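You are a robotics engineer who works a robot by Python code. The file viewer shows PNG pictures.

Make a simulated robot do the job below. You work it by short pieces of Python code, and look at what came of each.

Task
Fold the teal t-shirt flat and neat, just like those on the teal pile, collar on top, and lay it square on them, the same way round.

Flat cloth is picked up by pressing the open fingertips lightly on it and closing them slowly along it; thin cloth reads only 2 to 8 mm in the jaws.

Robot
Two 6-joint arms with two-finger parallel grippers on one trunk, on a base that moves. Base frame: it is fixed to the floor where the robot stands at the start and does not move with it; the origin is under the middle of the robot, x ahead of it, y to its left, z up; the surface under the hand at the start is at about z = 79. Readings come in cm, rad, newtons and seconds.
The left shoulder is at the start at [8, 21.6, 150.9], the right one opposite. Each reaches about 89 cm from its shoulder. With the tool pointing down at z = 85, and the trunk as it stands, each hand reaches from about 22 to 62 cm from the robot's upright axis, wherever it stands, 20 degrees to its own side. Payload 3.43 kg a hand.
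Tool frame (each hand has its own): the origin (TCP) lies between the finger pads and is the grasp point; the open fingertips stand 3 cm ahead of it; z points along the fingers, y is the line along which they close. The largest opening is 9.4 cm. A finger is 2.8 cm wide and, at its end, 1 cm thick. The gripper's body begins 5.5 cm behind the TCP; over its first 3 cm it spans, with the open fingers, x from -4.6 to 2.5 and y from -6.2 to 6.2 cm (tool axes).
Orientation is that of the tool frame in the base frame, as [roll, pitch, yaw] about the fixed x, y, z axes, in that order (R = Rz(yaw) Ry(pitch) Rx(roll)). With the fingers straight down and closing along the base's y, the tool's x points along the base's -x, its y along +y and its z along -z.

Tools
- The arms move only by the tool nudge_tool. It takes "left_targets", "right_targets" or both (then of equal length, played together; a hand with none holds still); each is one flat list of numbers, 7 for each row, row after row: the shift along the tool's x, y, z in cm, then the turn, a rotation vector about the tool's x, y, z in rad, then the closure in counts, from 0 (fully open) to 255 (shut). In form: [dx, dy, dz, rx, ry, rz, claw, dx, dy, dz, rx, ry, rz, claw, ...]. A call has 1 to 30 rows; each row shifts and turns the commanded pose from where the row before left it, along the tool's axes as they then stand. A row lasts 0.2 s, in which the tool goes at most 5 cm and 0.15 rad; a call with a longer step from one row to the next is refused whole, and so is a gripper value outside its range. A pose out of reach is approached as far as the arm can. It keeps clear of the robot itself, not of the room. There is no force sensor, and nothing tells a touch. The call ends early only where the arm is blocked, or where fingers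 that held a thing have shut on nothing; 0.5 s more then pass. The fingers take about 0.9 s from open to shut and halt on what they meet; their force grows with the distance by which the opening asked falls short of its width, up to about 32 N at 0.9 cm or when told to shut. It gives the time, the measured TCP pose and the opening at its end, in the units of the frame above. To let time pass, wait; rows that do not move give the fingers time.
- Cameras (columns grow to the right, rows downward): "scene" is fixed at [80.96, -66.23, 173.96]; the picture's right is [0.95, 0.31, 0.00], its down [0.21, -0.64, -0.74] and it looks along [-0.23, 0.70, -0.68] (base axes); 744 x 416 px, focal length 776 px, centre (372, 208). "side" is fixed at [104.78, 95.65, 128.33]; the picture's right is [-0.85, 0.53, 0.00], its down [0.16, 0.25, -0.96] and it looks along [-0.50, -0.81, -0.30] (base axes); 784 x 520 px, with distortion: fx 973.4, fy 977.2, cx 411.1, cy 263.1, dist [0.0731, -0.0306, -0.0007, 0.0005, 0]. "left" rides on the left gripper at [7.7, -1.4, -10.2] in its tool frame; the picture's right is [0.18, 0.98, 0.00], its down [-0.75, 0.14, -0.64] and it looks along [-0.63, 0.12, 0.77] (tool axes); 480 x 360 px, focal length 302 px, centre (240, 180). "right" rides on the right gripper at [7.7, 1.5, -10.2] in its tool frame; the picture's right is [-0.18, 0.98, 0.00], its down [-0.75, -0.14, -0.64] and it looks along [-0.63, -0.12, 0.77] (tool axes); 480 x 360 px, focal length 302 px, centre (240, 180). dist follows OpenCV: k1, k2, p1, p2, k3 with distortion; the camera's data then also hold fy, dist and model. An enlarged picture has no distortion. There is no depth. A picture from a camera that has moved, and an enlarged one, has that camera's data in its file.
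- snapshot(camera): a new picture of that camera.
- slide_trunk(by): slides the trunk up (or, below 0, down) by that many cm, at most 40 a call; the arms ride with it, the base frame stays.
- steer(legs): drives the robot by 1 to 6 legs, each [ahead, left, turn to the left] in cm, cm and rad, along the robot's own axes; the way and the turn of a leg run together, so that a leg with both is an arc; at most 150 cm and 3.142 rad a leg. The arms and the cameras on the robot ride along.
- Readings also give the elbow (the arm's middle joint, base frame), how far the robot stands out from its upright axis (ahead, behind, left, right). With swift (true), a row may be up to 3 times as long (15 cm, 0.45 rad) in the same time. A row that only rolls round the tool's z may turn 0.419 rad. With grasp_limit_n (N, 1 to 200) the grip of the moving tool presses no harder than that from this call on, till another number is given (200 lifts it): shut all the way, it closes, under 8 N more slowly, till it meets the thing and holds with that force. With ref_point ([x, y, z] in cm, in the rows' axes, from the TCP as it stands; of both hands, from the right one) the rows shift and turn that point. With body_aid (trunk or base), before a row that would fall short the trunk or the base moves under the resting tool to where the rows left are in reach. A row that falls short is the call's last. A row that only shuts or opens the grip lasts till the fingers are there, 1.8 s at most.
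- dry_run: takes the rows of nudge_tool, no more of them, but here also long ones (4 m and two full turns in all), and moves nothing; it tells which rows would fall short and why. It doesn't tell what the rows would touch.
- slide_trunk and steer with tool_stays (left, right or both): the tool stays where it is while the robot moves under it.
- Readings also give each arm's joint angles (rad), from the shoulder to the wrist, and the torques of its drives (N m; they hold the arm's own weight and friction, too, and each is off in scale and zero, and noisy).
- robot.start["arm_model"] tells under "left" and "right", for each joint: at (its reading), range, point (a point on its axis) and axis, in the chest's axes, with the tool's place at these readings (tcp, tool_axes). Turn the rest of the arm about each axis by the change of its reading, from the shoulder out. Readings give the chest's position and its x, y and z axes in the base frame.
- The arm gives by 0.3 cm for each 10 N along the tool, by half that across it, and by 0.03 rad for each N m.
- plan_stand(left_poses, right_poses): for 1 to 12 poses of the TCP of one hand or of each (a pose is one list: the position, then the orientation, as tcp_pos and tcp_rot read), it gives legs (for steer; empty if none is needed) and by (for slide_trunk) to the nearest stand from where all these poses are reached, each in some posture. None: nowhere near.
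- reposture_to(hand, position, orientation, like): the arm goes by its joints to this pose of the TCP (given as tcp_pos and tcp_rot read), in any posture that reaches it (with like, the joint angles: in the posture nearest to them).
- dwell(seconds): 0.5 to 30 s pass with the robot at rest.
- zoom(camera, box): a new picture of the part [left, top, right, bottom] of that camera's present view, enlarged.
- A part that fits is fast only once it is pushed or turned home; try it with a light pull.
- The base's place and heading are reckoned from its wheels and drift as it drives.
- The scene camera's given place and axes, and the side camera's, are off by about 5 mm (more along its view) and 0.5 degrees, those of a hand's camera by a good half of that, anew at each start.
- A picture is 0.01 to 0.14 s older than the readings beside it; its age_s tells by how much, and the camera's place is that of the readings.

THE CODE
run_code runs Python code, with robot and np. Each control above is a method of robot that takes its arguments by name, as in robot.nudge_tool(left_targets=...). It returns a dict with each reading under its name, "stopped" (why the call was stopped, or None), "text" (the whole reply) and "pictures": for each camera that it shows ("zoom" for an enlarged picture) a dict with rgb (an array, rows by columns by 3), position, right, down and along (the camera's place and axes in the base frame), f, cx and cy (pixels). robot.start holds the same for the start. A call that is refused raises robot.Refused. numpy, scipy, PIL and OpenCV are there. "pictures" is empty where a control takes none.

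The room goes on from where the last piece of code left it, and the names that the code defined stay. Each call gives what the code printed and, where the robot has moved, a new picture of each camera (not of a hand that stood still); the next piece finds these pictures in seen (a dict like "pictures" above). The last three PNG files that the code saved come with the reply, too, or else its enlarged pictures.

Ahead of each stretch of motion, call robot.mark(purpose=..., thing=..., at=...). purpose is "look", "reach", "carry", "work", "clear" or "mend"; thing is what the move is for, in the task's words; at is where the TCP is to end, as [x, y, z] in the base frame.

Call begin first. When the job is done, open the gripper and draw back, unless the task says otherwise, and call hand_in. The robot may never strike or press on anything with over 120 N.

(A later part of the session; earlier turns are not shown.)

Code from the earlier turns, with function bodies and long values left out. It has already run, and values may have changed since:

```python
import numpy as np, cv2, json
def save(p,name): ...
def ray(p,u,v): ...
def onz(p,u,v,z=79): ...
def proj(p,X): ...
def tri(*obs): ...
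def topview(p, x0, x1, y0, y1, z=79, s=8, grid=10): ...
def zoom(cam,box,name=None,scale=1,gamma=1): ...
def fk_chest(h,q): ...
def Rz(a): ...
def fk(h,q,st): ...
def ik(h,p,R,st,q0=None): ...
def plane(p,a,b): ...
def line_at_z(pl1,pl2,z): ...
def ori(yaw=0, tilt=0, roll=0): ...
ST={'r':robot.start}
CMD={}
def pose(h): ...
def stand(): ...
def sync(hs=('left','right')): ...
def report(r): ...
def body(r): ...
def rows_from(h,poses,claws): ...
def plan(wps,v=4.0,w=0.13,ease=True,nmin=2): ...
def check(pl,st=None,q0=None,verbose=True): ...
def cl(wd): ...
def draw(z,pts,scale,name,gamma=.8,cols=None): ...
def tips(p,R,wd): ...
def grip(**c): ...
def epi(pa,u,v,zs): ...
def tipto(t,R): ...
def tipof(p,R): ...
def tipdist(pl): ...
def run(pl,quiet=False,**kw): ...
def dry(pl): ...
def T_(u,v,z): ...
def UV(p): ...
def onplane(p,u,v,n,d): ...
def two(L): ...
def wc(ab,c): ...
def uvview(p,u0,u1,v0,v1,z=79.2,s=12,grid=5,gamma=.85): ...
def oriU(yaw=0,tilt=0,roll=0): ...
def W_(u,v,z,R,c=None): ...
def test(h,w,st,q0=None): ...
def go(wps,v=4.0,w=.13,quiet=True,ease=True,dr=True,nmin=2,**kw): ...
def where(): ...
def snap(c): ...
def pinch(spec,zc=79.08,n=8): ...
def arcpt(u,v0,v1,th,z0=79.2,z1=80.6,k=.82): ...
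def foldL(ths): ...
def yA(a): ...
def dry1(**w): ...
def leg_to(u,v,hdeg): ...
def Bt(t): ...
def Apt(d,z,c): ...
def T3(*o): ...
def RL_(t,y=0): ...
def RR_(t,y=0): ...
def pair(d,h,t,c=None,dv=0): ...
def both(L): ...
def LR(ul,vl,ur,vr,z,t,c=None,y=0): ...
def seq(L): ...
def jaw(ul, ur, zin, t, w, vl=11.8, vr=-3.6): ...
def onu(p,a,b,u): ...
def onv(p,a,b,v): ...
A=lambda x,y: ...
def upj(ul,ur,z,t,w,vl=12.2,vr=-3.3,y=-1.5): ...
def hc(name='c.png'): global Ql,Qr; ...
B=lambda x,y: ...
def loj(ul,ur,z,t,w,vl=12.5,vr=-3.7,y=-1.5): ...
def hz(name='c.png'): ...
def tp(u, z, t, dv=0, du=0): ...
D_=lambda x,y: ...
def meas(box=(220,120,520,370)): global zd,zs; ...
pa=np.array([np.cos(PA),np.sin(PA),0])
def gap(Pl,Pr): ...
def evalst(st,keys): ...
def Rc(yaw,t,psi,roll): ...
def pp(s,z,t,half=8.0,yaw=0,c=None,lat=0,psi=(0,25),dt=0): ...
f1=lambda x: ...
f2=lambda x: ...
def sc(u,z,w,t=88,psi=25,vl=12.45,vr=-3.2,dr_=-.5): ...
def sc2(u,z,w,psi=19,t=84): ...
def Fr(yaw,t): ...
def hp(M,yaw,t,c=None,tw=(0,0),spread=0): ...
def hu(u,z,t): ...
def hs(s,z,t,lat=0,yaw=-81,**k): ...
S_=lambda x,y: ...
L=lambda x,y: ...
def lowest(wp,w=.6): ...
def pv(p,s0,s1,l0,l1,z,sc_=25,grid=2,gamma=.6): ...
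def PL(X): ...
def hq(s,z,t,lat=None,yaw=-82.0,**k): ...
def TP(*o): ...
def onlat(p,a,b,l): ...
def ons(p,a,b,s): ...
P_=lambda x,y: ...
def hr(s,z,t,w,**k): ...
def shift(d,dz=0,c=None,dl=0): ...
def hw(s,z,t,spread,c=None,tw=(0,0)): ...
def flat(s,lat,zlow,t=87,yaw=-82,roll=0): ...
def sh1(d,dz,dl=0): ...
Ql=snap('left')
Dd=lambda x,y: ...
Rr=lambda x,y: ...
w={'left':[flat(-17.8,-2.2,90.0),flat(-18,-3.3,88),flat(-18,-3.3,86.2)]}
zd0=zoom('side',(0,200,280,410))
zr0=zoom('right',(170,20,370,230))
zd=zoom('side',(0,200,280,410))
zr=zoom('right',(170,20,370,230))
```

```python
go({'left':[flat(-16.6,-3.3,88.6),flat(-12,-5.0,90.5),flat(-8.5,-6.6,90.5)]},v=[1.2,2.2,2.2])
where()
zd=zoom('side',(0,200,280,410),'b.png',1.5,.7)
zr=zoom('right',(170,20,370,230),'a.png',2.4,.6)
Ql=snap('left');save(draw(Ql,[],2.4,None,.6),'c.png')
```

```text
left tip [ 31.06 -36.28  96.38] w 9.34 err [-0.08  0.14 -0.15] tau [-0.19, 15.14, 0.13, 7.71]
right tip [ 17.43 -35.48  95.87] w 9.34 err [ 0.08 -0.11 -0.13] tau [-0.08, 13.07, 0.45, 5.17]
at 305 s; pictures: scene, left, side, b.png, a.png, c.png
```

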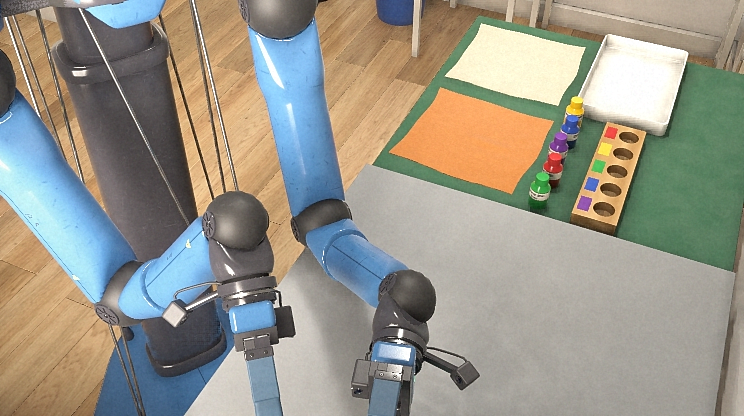

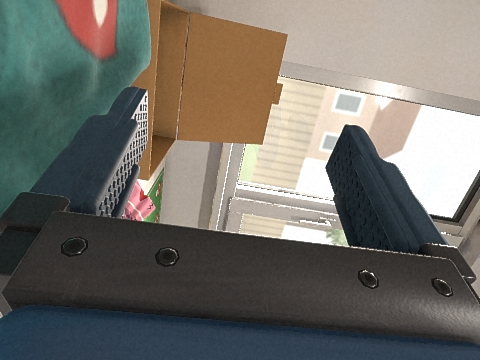

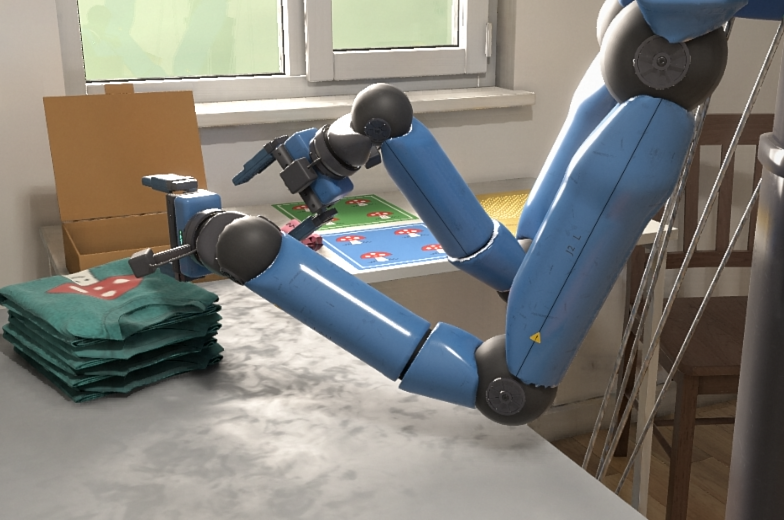

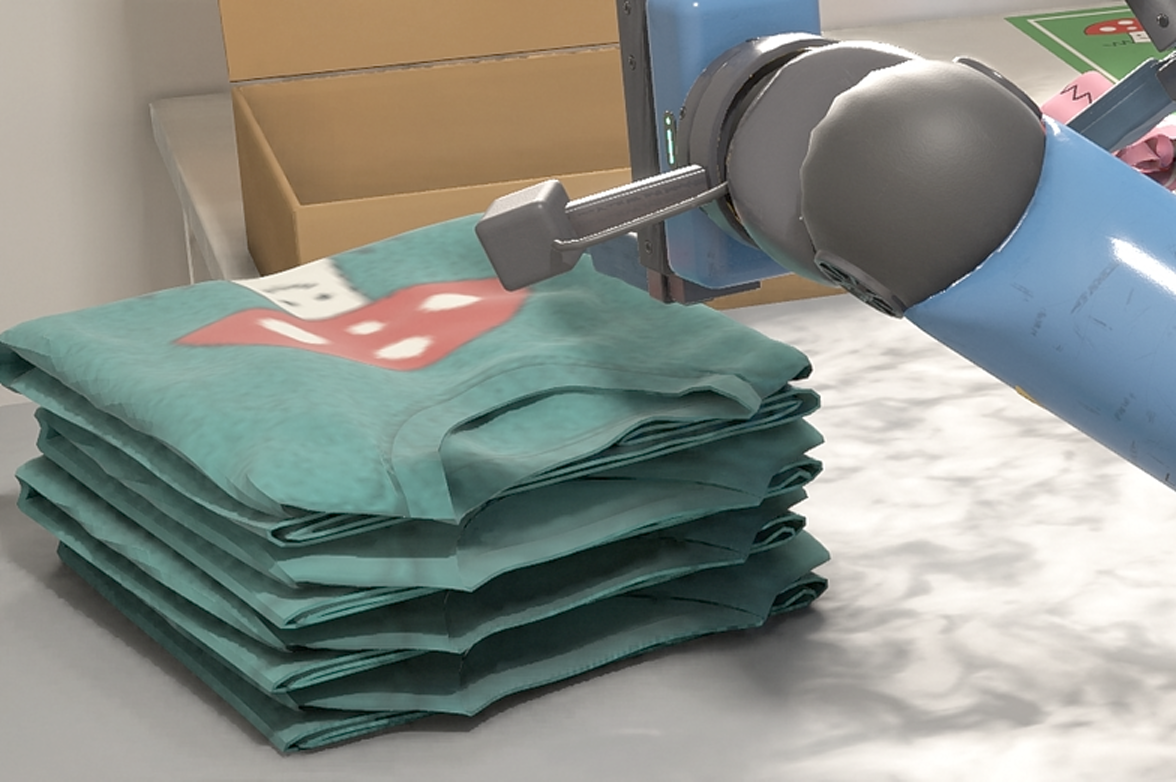

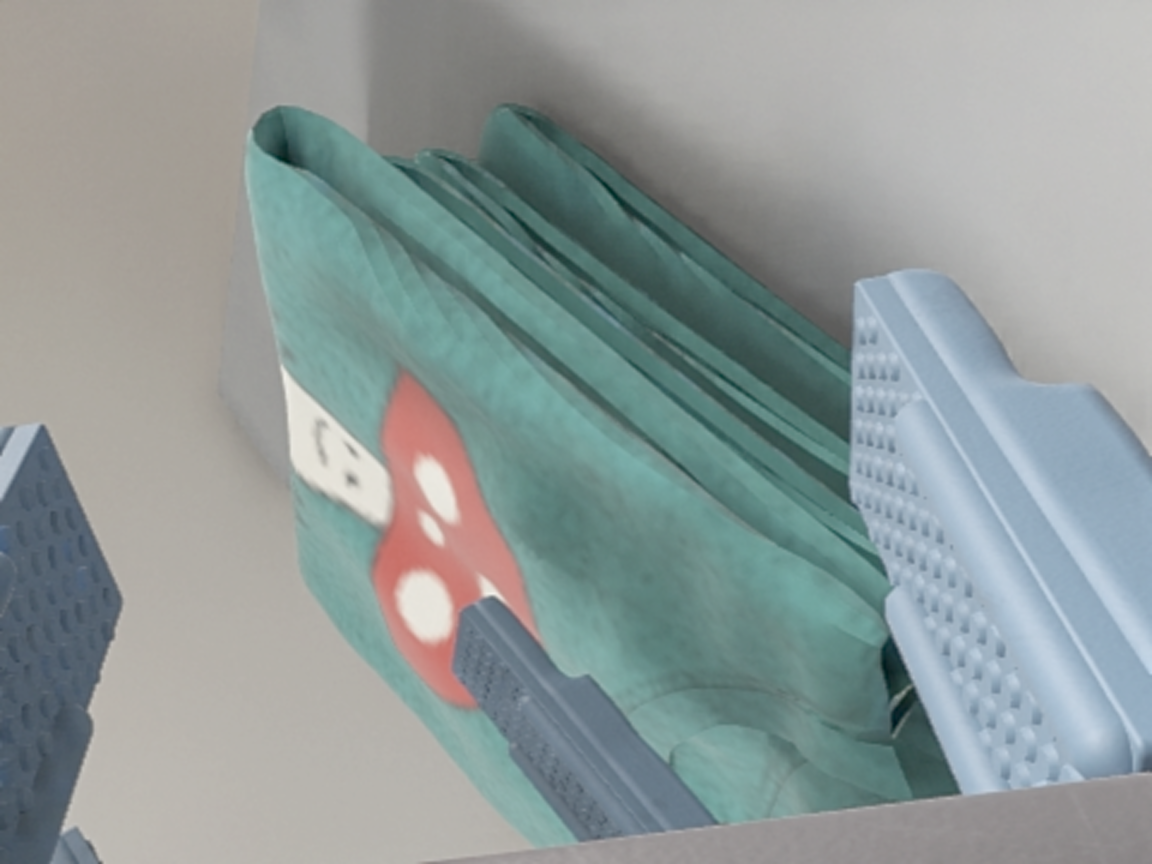

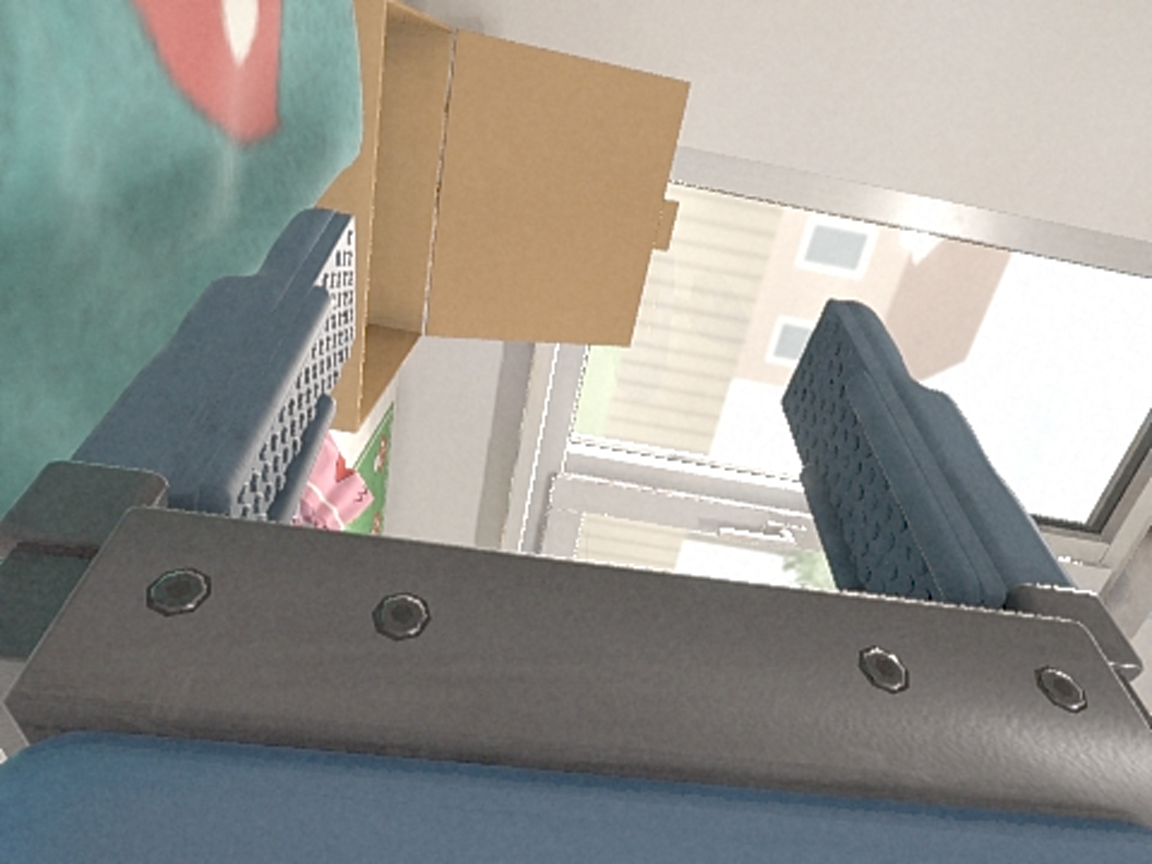

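```python
s1_=stand()
for t in(87,74,68):
    q,e,el=test('left',flat(-5.5,-6.3,85.7,t=t),s1_);print(t,q.round(2),e,el.round(1))
w={'left':[flat(-5.8,-6.3,87.8,t=70),flat(-5.6,-6.3,85.8,t=68)]}
pl=plan(w,v=[2,.7],w=.1);r_=check(pl);print('elbow',UV(r_['left'][1][-1,1]))
print(ST['r']['left_elbow'],UV(np.array(ST['r']['left_elbow'])))
```

```text
87 [-0.04  0.16  0.    1.79  1.06 -0.78 -2.52] 0.0 [ 1.   8.5 84.6]
74 [-0.05  0.22  0.    1.86  0.76 -1.01 -2.24] 0.0 [ 2.5  7.1 85.2]
68 [-0.06  0.26  0.    1.88  0.66 -1.13 -2.16] 0.0 [ 3.5  6.1 85.7]
left rows 7 worst 0.0 dq 0.11 min elbow z 85.6 qend [-0.06  0.27  0.    1.88  0.66 -1.14 -2.16]
elbow [ 3.58  6.02 85.74]
[44.0, 18.5, 85.6] [ 3.24  5.94 85.6 ]
at 305 s; pictures: none, as the robot has not moved
```

```python
def fl2(s,lat,z,t=62):
    p,R,c=flat(s,lat,z,t=t);n=R[:,1]*np.sign(R[2,1])
    cur=PL(p-5.7*n+3*R[:,2]);return (p+(s-cur[0])*pa,R,0)
w={'left':[fl2(-4.8,-6.3,87.8,66),fl2(-4.6,-6.3,85.8)]}
pl=plan(w,v=[2,.7],w=.11);r_=check(pl)
go(w,v=[2,.7],w=.11)
where();print(ST['r']['left_joint torques'],ST['r']['left_elbow'])
zd0=zoom('side',(0,200,280,410),'b.png',1.5,.7);zr0=zoom('right',(170,20,370,230),'a.png',2.4,.6)
```

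```text
left rows 8 worst 0.0 dq 0.11 min elbow z 85.8 qend [-0.1   0.35  0.    1.83  0.56 -1.23 -2.09]
left tip [ 31.1  -35.    90.99] w 9.24 err [-0.03  0.16  0.15] tau [-0.02, 11.8, 0.11, 4.71]
right tip [ 17.4  -35.45  95.88] w 9.34 err [ 0.05 -0.08 -0.12] tau [-0.15, 12.94, 0.33, 5.24]
[-0.02, 11.8, 0.11, 4.71, -0.07, -0.02, -0.01] [45.8, 16.3, 86.9]
at 307 s; pictures: scene, left, side, b.png, a.png
```

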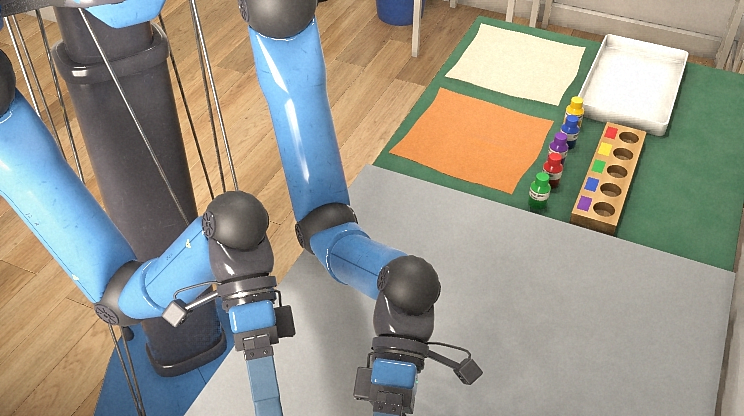

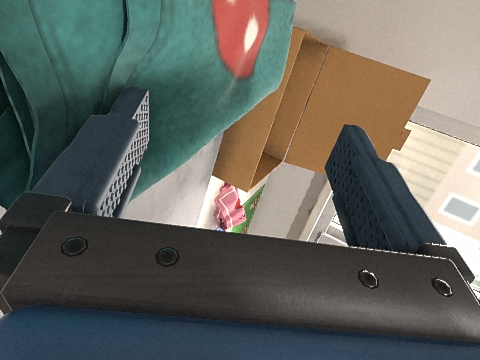

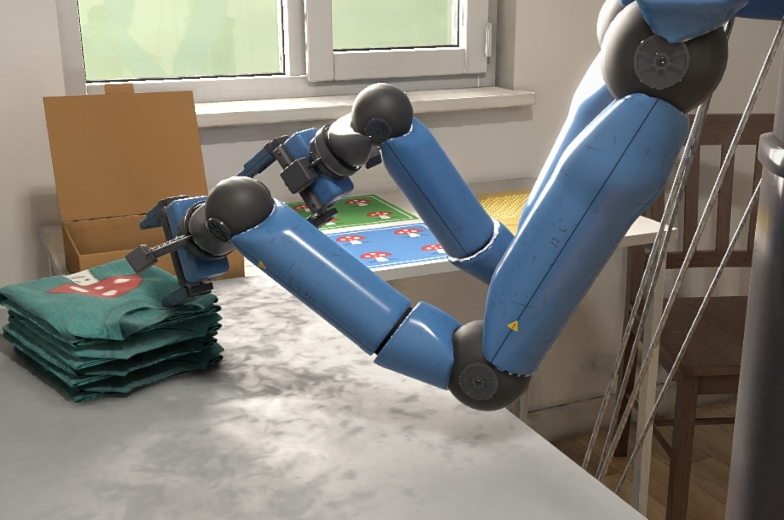

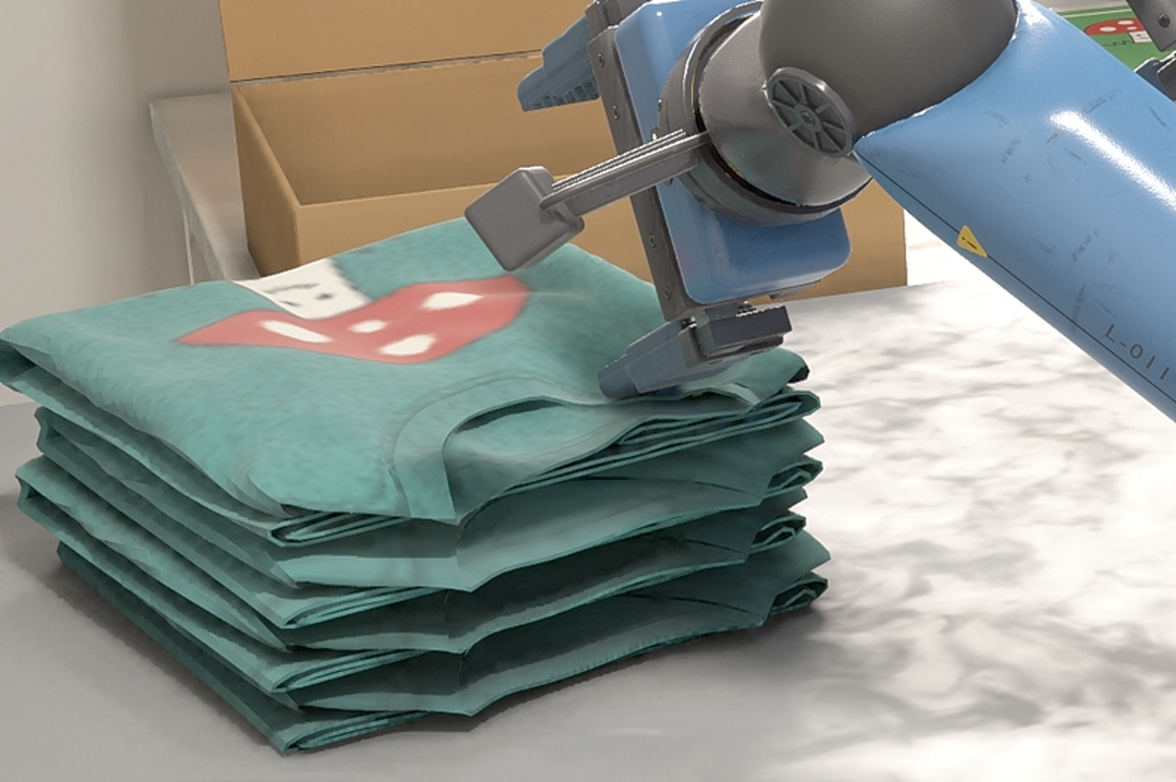

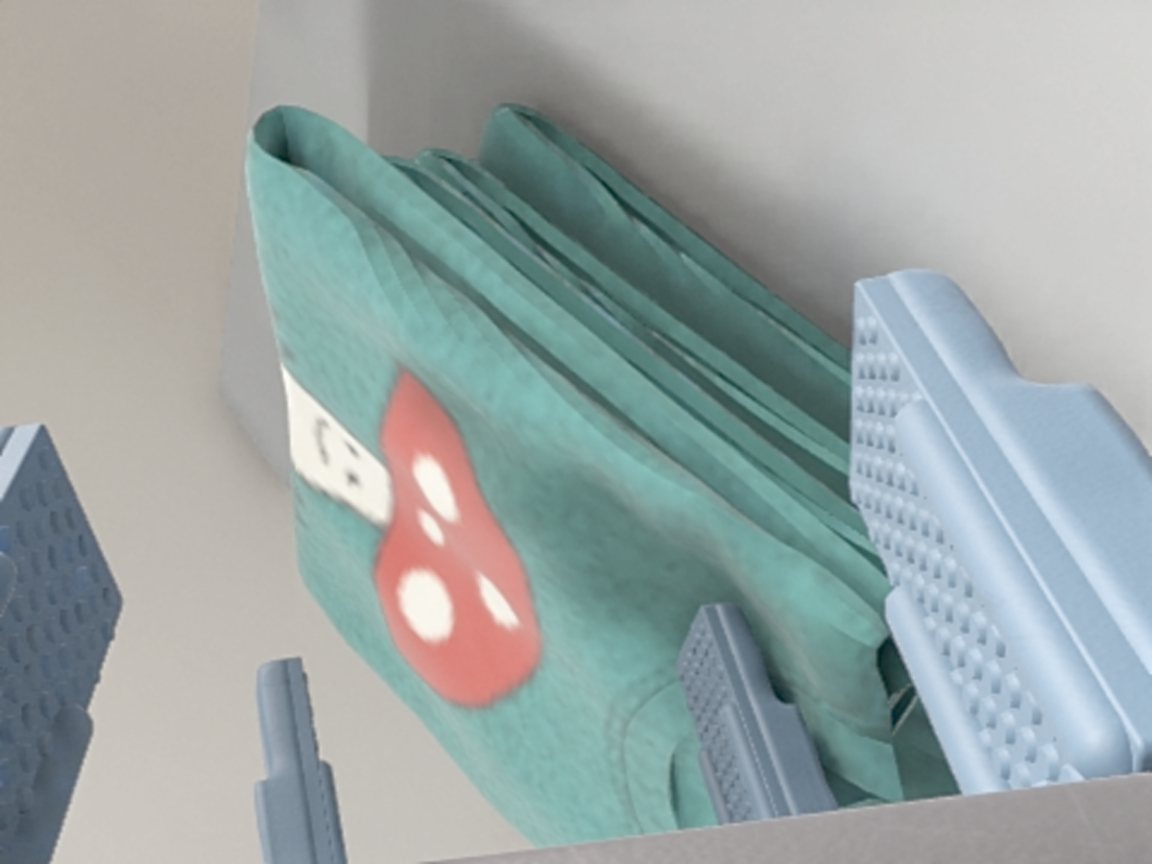

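```python
go(sh1([0],[.42]),v=.3,dr=False);where();print(ST['r']['left_joint torques'])
go(sh1([1.35],[0],dl=.1),v=.4,dr=False);where()
zd=zoom('side',(0,200,280,410));zr=zoom('right',(170,20,370,230))
save(np.hstack([draw(zr0,[],1.5,None,.6),draw(zr,[],1.5,None,.6)]),'a.png')
save(np.vstack([draw(zd0,[],1.5,None,.6)[280:],draw(zd,[],1.5,None,.6)[280:]]),'b.png')
```

```text
left tip [ 31.11 -35.03  91.13] w 9.31 err [-0.02  0.12 -0.12] tau [0.08, 14.59, 0.07, 6.52]
right tip [ 17.41 -35.47  95.87] w 9.34 err [ 0.06 -0.1  -0.13] tau [0.14, 13.92, 0.55, 5.59]
[0.08, 14.59, 0.07, 6.52, 0.22, 0.42, -0.02]
left tip [ 30.83 -33.67  91.13] w 9.31 err [-0.06  0.16 -0.13] tau [0.62, 13.76, 0.13, 6.77]
right tip [ 17.43 -35.48  95.87] w 9.34 err [ 0.08 -0.11 -0.13] tau [0.01, 13.19, 0.36, 5.27]
at 309 s; pictures: scene, left, side, a.png, b.png
```

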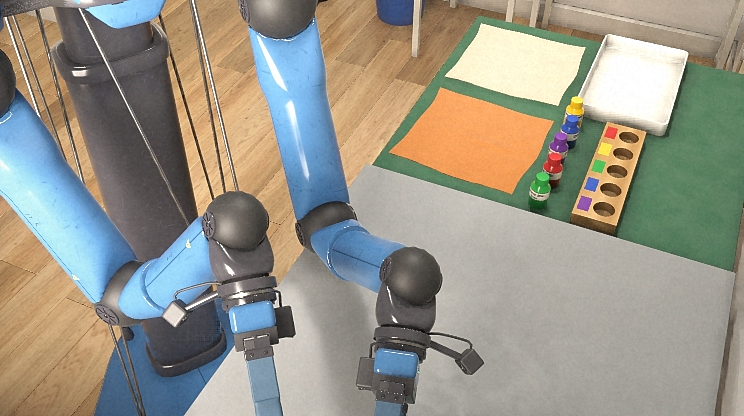

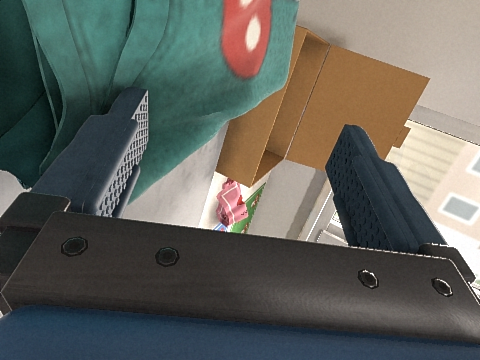

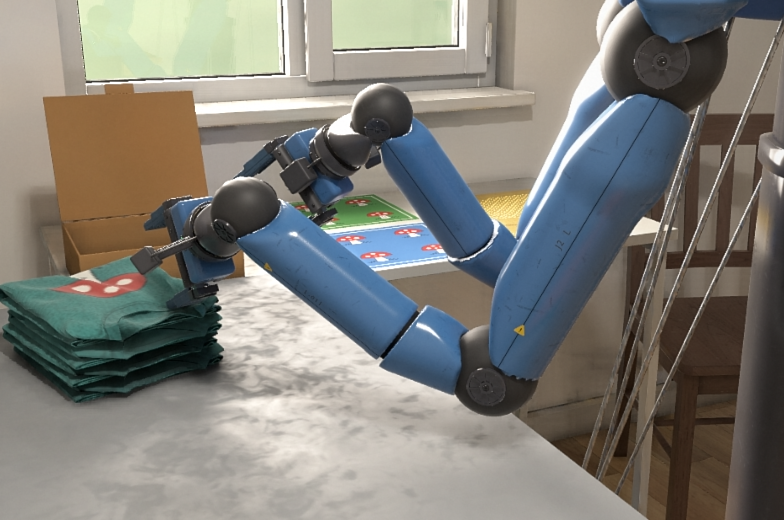

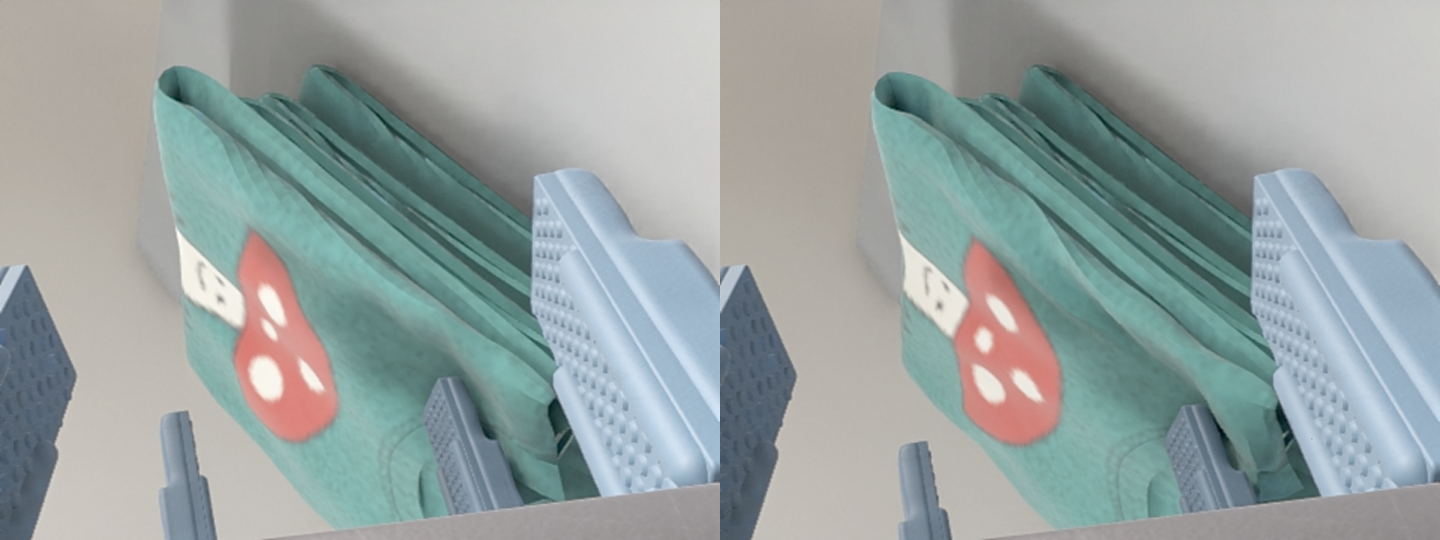

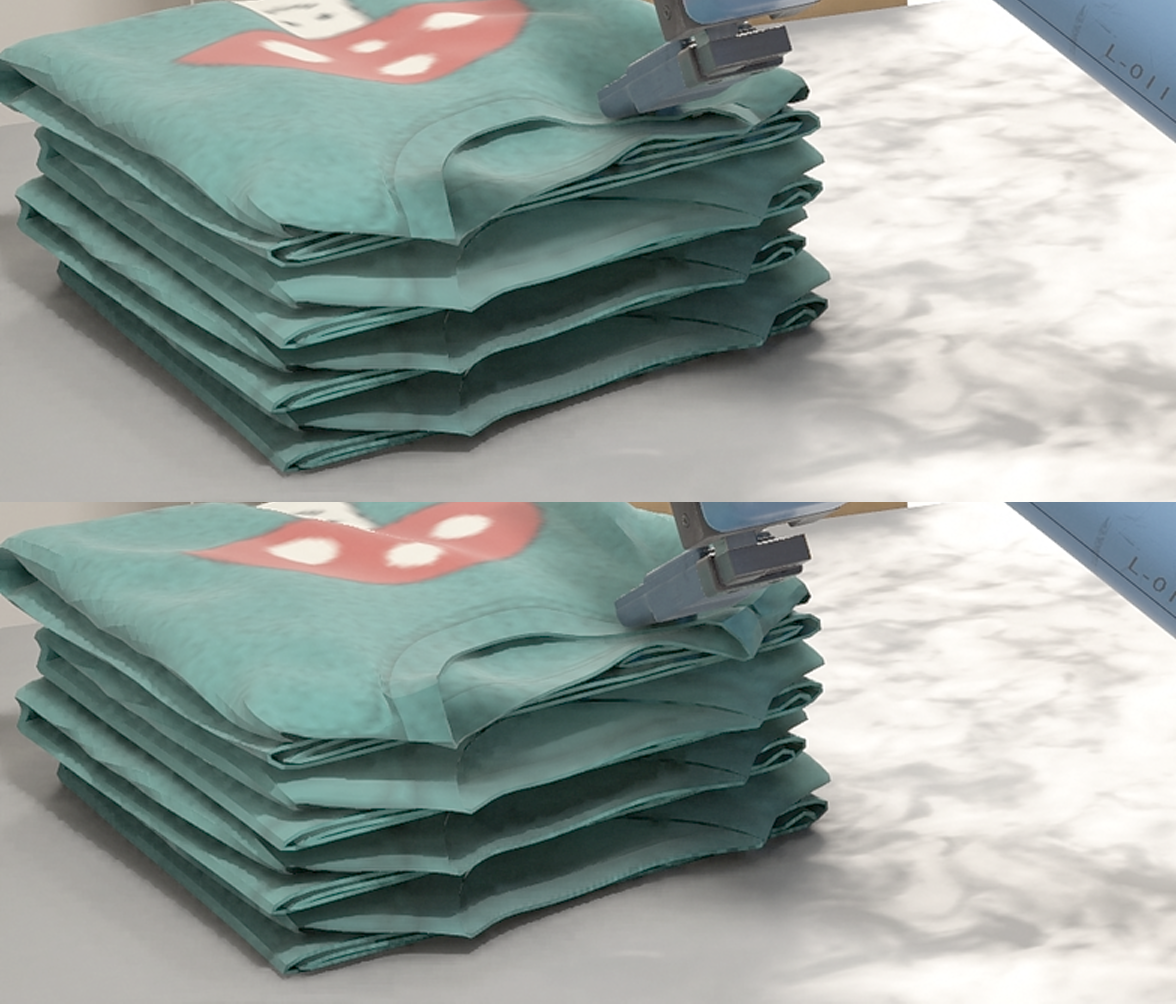

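```python
robot.mark(purpose='clear',thing='folded teal t-shirt',at=[float(x) for x in hw(1.5,103,42,2.5)[0][0]])
a=hw(1.5,103,44,2.5)[0]
w={'left':[(CMD['left'][0]+np.array([0,0,3.]),CMD['left'][1],0),(a[0],a[1],0)]}
pl=plan(w,v=[1.5,3.2],w=.12);check(pl)
go(w,v=[1.5,3.2],w=.12)
where()
zd=zoom('side',(0,235,240,410),'b.png',1.5,.7)
zr=zoom('right',(170,20,370,230),'c.png',2.4,.6)
zl=zoom('left',(55,0,335,210),'a.png',2.4,.55)
```

```text
left rows 10 worst 0.0 dq 0.09 min elbow z 86.7 qend [ 0.21  0.82  0.    1.63  0.62 -1.86 -2.12]
left tip [ 44.58 -22.87 102.77] w 9.34 err [-0.02  0.07 -0.01] tau [0.73, 20.92, 0.12, 5.75]
right tip [ 17.44 -35.48  95.86] w 9.34 err [ 0.09 -0.11 -0.14] tau [-0.18, 13.75, 0.61, 5.35]
at 312 s; pictures: scene, left, side, b.png, c.png, a.png
```

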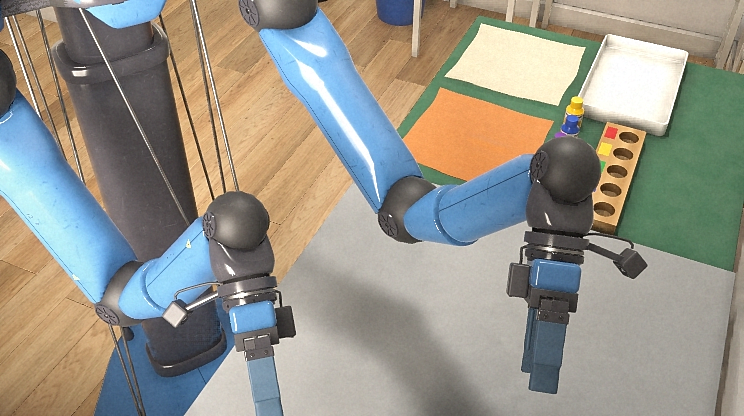

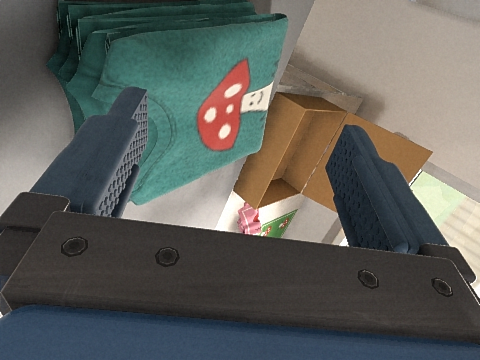

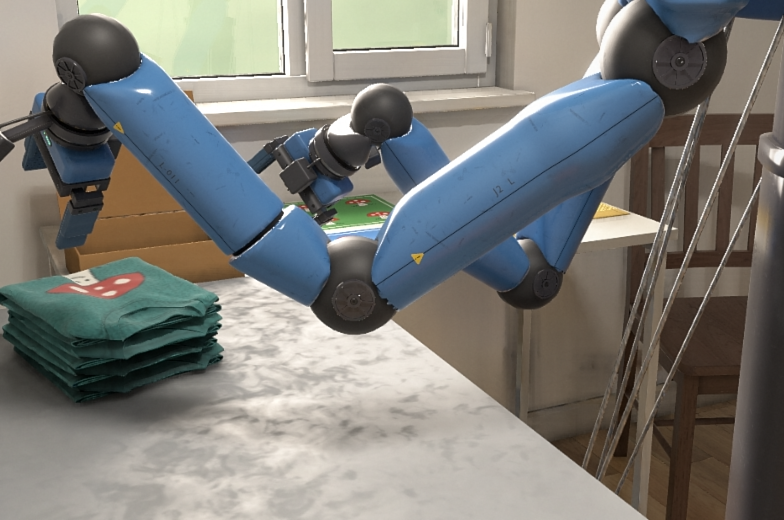

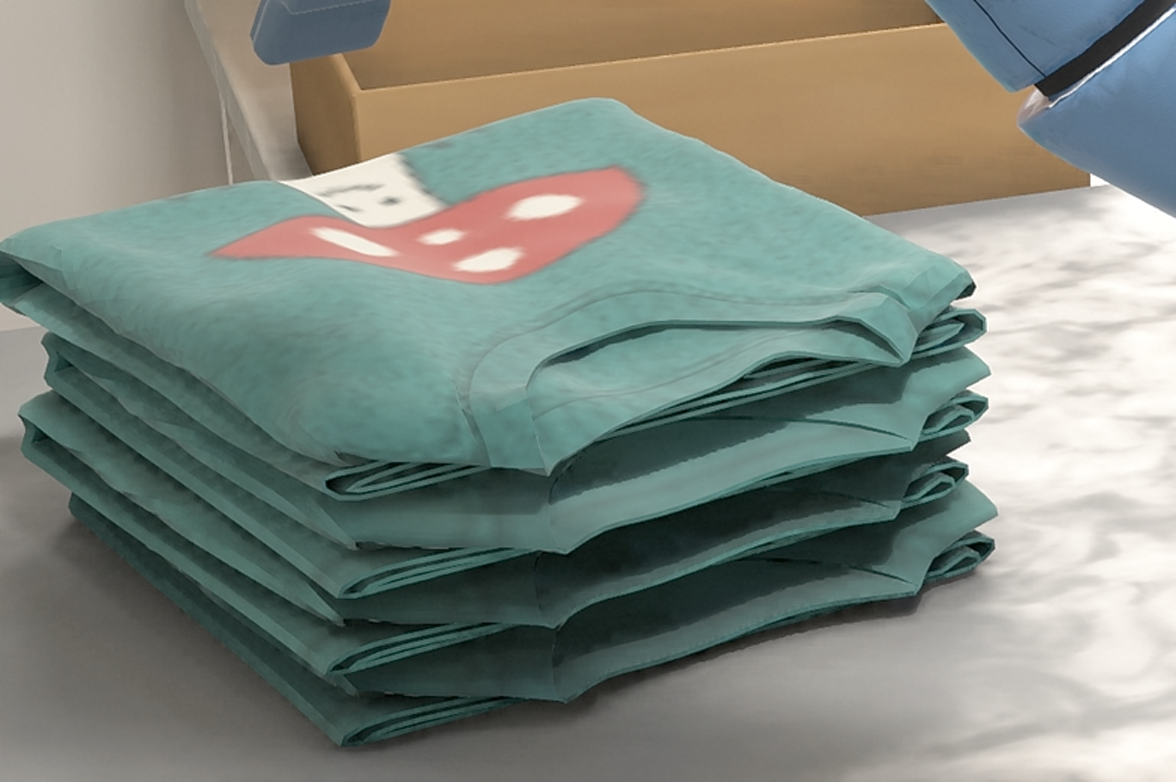

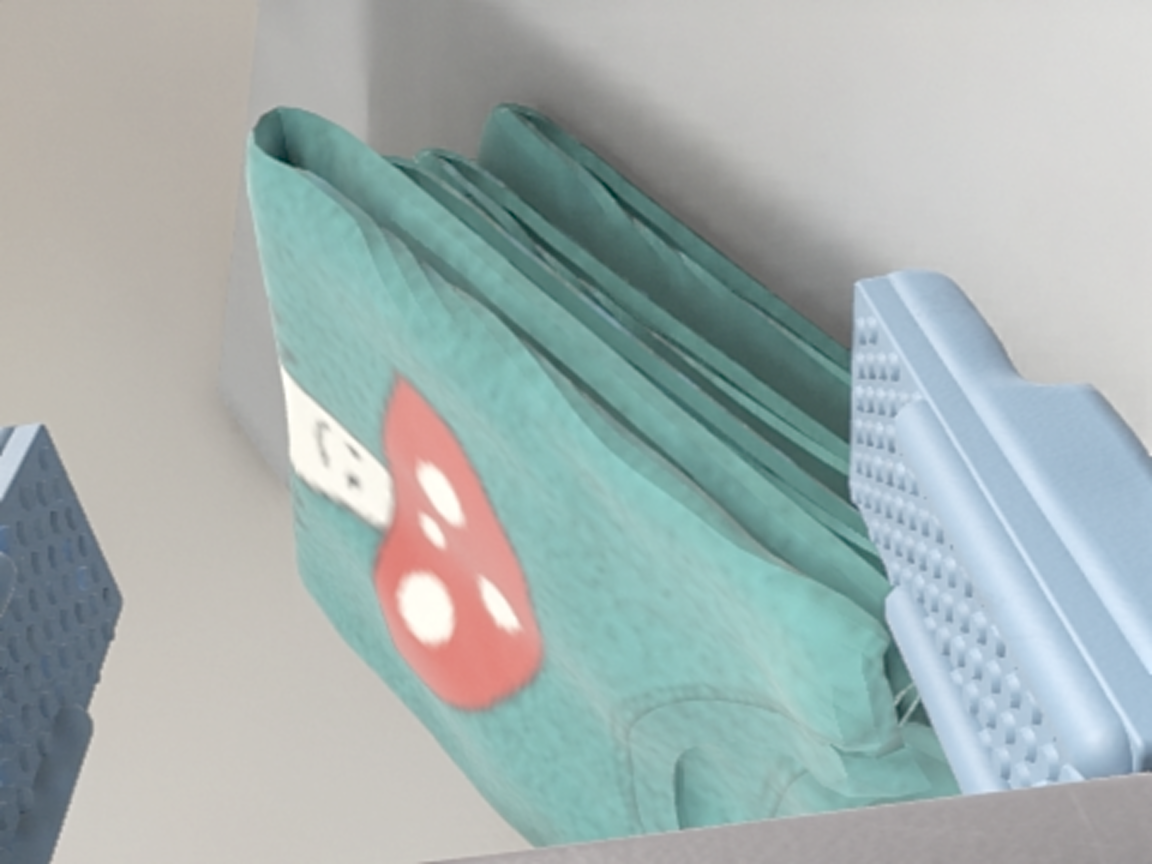

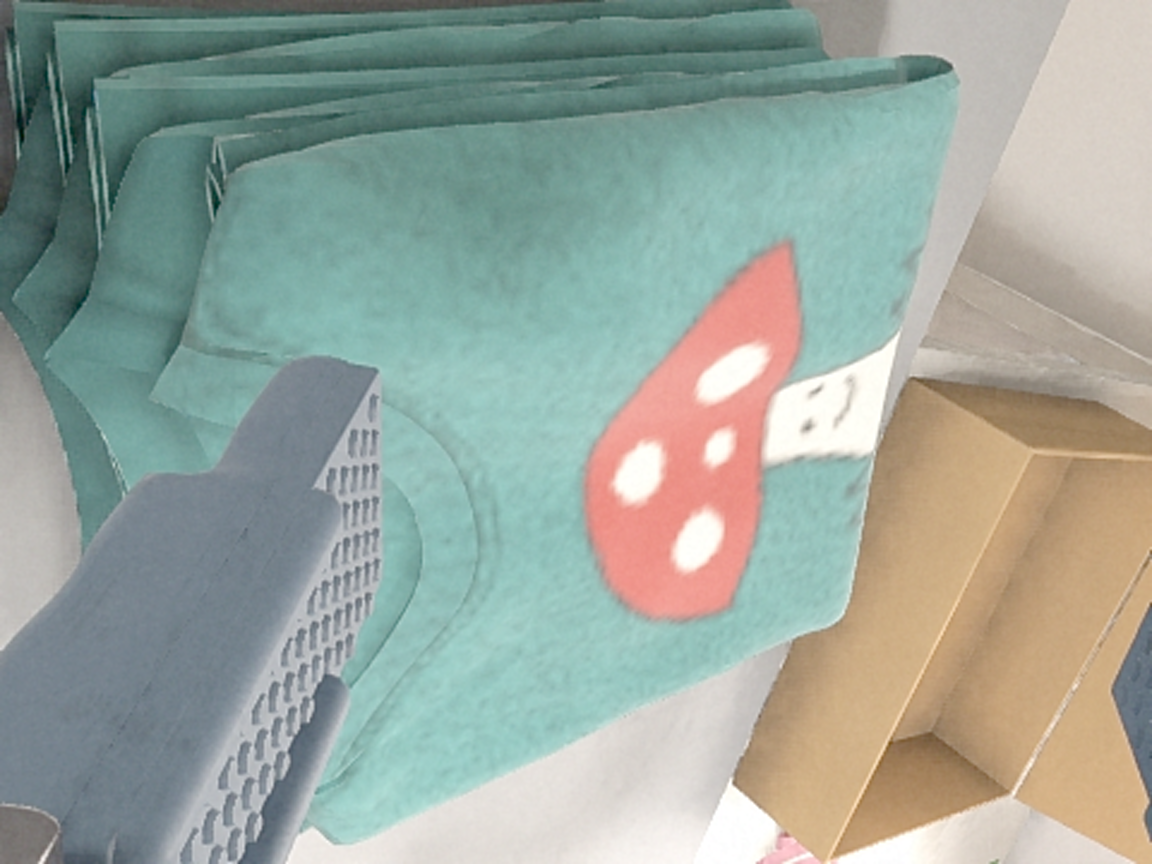

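```python
L=lambda x,y:(zl,x/2.4,y/2.4);Rr=lambda x,y:(zr,x/2.4,y/2.4);Dd=lambda x,y:(zd,x/1.5,y/1.5)
F={'small spot':(L(719,446),Rr(431,530)),'top spot':(L(639,471),Rr(500,605)),'+x spot':(L(733,372),Rr(426,607)),'-x spot':(L(698,540),Rr(441,493)),
'eye +x':(L(816,397),Rr(354,481)),'eye -x':(L(808,426),Rr(356,452)),'stem/cap +x':(L(777,388),Rr(388,526)),'stem/cap -x':(L(764,464),Rr(391,470)),'cap -x':(L(730,608),Rr(398,374)),'fold -x':(L(845,618),Rr(253,135)),'shoulder -x':(L(340,843),Rr(887,640))}
for k,v in F.items(): print(k,TP(*v))
print('my neck +x',PL(onz(*L(150,399),85.9)),'pile neck',PL(onz(*L(46,360),83.8)))
print('my hem',PL(onz(*L(216,140),85.6)),'shoulder',PL(onz(*L(232,172),86.2)),'fold',PL(onz(*L(956,72),86.5)))
print('pile hem',PL(onz(*L(96,80),83.3)),'shoulder',PL(onz(*L(147,136),84.3)),'fold',PL(onz(*L(830,58),84.2)))
print('necks by side cam: mine',PL(onz(*Dd(549,475),85.9)),PL(onz(*Dd(905,364),85.9)),'pile',PL(onz(*Dd(567,553),83.7)),PL(onz(*Dd(913,450),83.7)))
Ql=snap('left')
save(np.hstack([pv(Ql,-27,7,-14,14,86.6,gamma=.6),pv(Ql,-27,7,-14,14,84.1,gamma=.6)]),'a.png')
```

```text
small spot (array([-14.43,  -0.7 ,  86.92]), [0.2, 0.2])
top spot (array([-11.06,  -0.66,  87.01]), [0.24, 0.24])
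+x spot (array([-13.76,   2.19,  87.54]), [0.25, 0.25])
-x spot (array([-13.63,  -3.63,  87.41]), [0.23, 0.23])
eye +x (array([-18.14,   0.34,  87.21]), [0.28, 0.28])
eye -x (array([-18.29,  -0.82,  87.02]), [0.28, 0.28])
stem/cap +x (array([-16.36,   0.96,  87.1 ]), [0.23, 0.23])
stem/cap -x (array([-16.43,  -1.75,  87.06]), [0.28, 0.28])
cap -x (array([-15.55,  -6.88,  87.61]), [0.24, 0.24])
fold -x (array([-22.51,  -9.96,  87.43]), [0.37, 0.37])
shoulder -x (array([ -1.04, -11.04,  86.69]), [0.26, 0.26])
my neck +x [ 1.86  3.82 85.9 ] pile neck [ 3.1  4.  83.8]
my hem [-0.3   8.81 85.6 ] shoulder [-0.29  8.4  86.2 ] fold [-22.69   9.56  86.5 ]
pile hem [ 0.96  9.28 83.3 ] shoulder [ 0.52  8.52 84.3 ] fold [-19.57   9.38  84.2 ]
necks by side cam: mine [ 3.73  5.15 85.9 ] [ 2.38 -6.05 85.9 ] pile [ 3.91  4.93 83.7 ] [ 3.28 -5.64 83.7 ]
at 312 s; pictures: a.png
```

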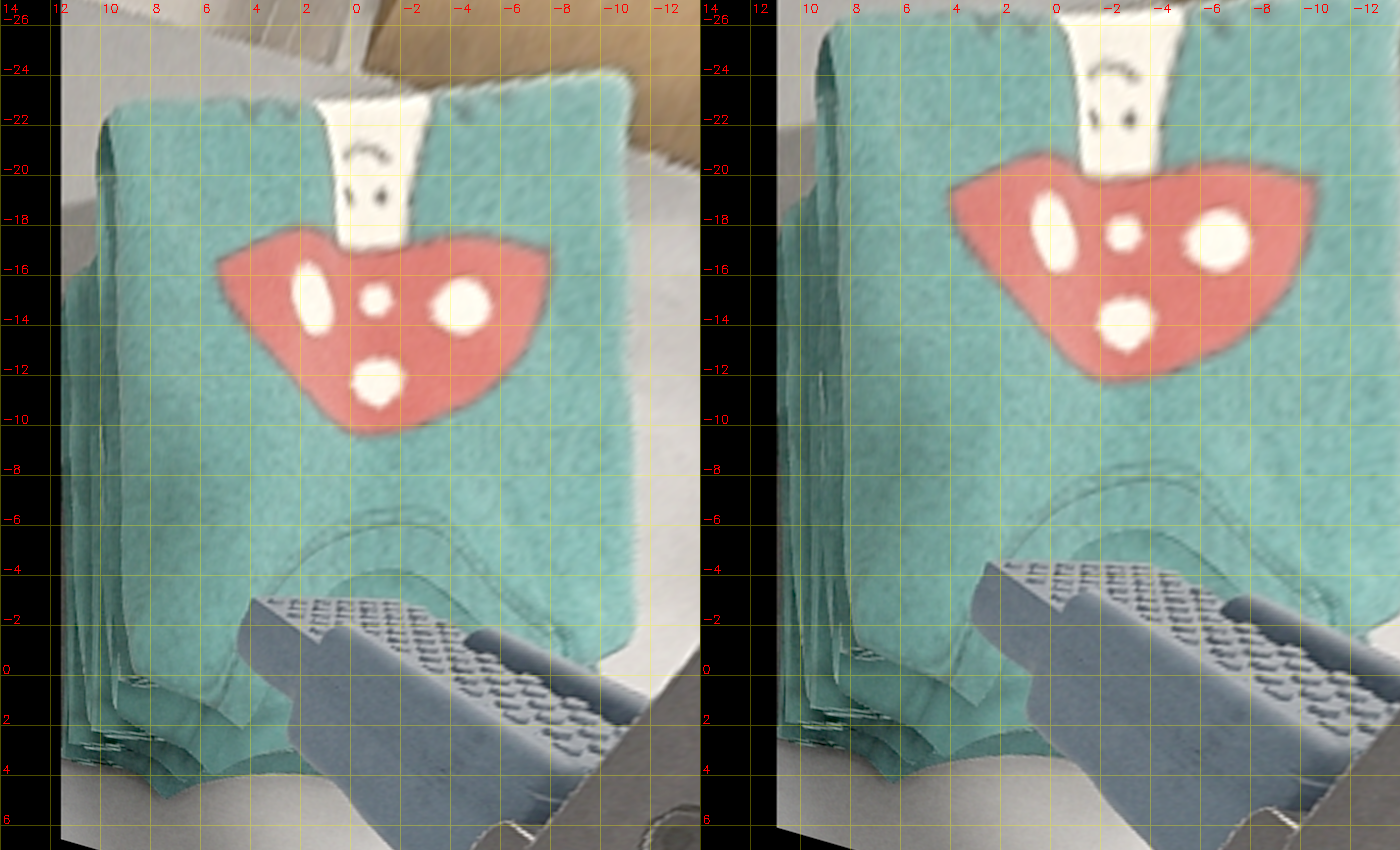

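```python
Rl=ori(-62,54,-90);Rr_=ori(-52,58,90)
wl=(tipto(np.array([73,4,103.]),Rl),Rl,0);wr=(tipto(np.array([45,-18,98.]),Rr_),Rr_,0)
w={'left':[wl],'right':[wr]}
pl=plan(w,v=3,w=.12);check(pl)
robot.mark(purpose='clear',thing='folded teal t-shirt',at=[float(x) for x in wl[0]])
go(w,v=3,w=.12)
where()
zd=zoom('side',(0,235,240,410),'b.png',1.5,.7)
```

```text
left rows 9 worst 0.0 dq 0.13 min elbow z 87.5 qend [ 0.49  0.38  0.    2.46  0.72 -1.99 -1.81]
right rows 9 worst 0.0 dq 0.05 min elbow z 84.2 qend [-0.8   0.12  0.    2.53 -0.82 -1.82 -1.15]
arm gap 28.5
left tip [ 33.56  -5.56 102.97] w 9.34 err [ 0.08  0.1  -0.02] tau [0.27, 13.21, 0.11, 3.75]
right tip [  7.89 -30.31  97.86] w 9.34 err [ 0.09 -0.03 -0.14] tau [-0.09, 7.96, 0.34, 4.76]
at 315 s; pictures: scene, right, left, side, b.png
```

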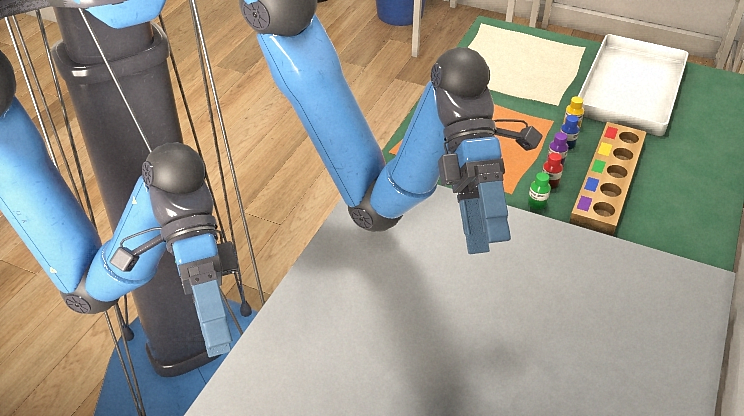

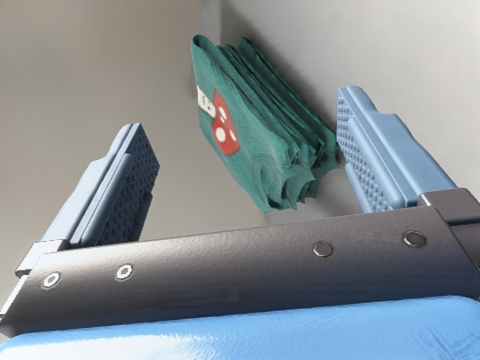

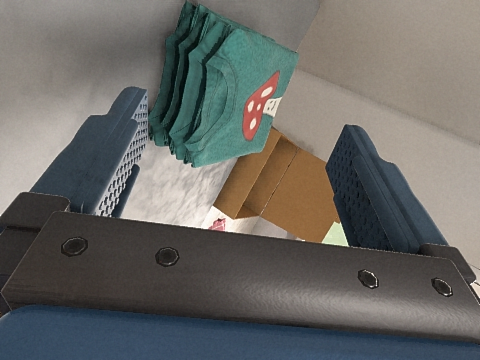

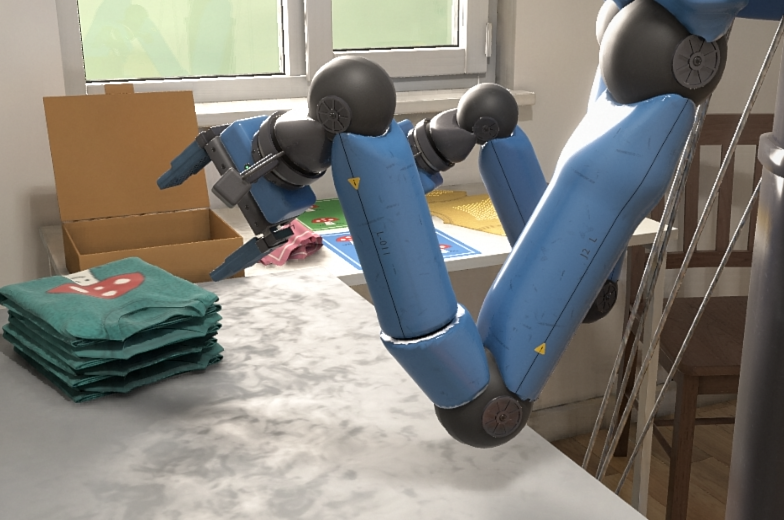

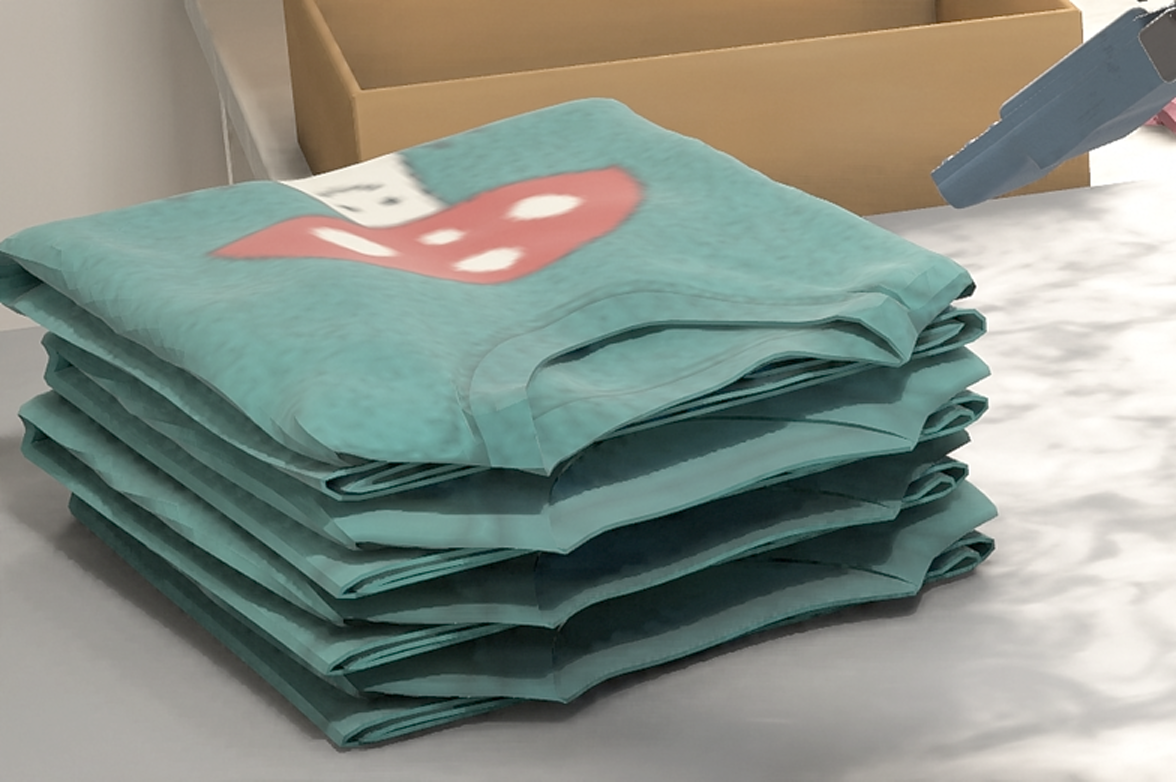

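Request:
hand_in()

```text
Handed in.
```

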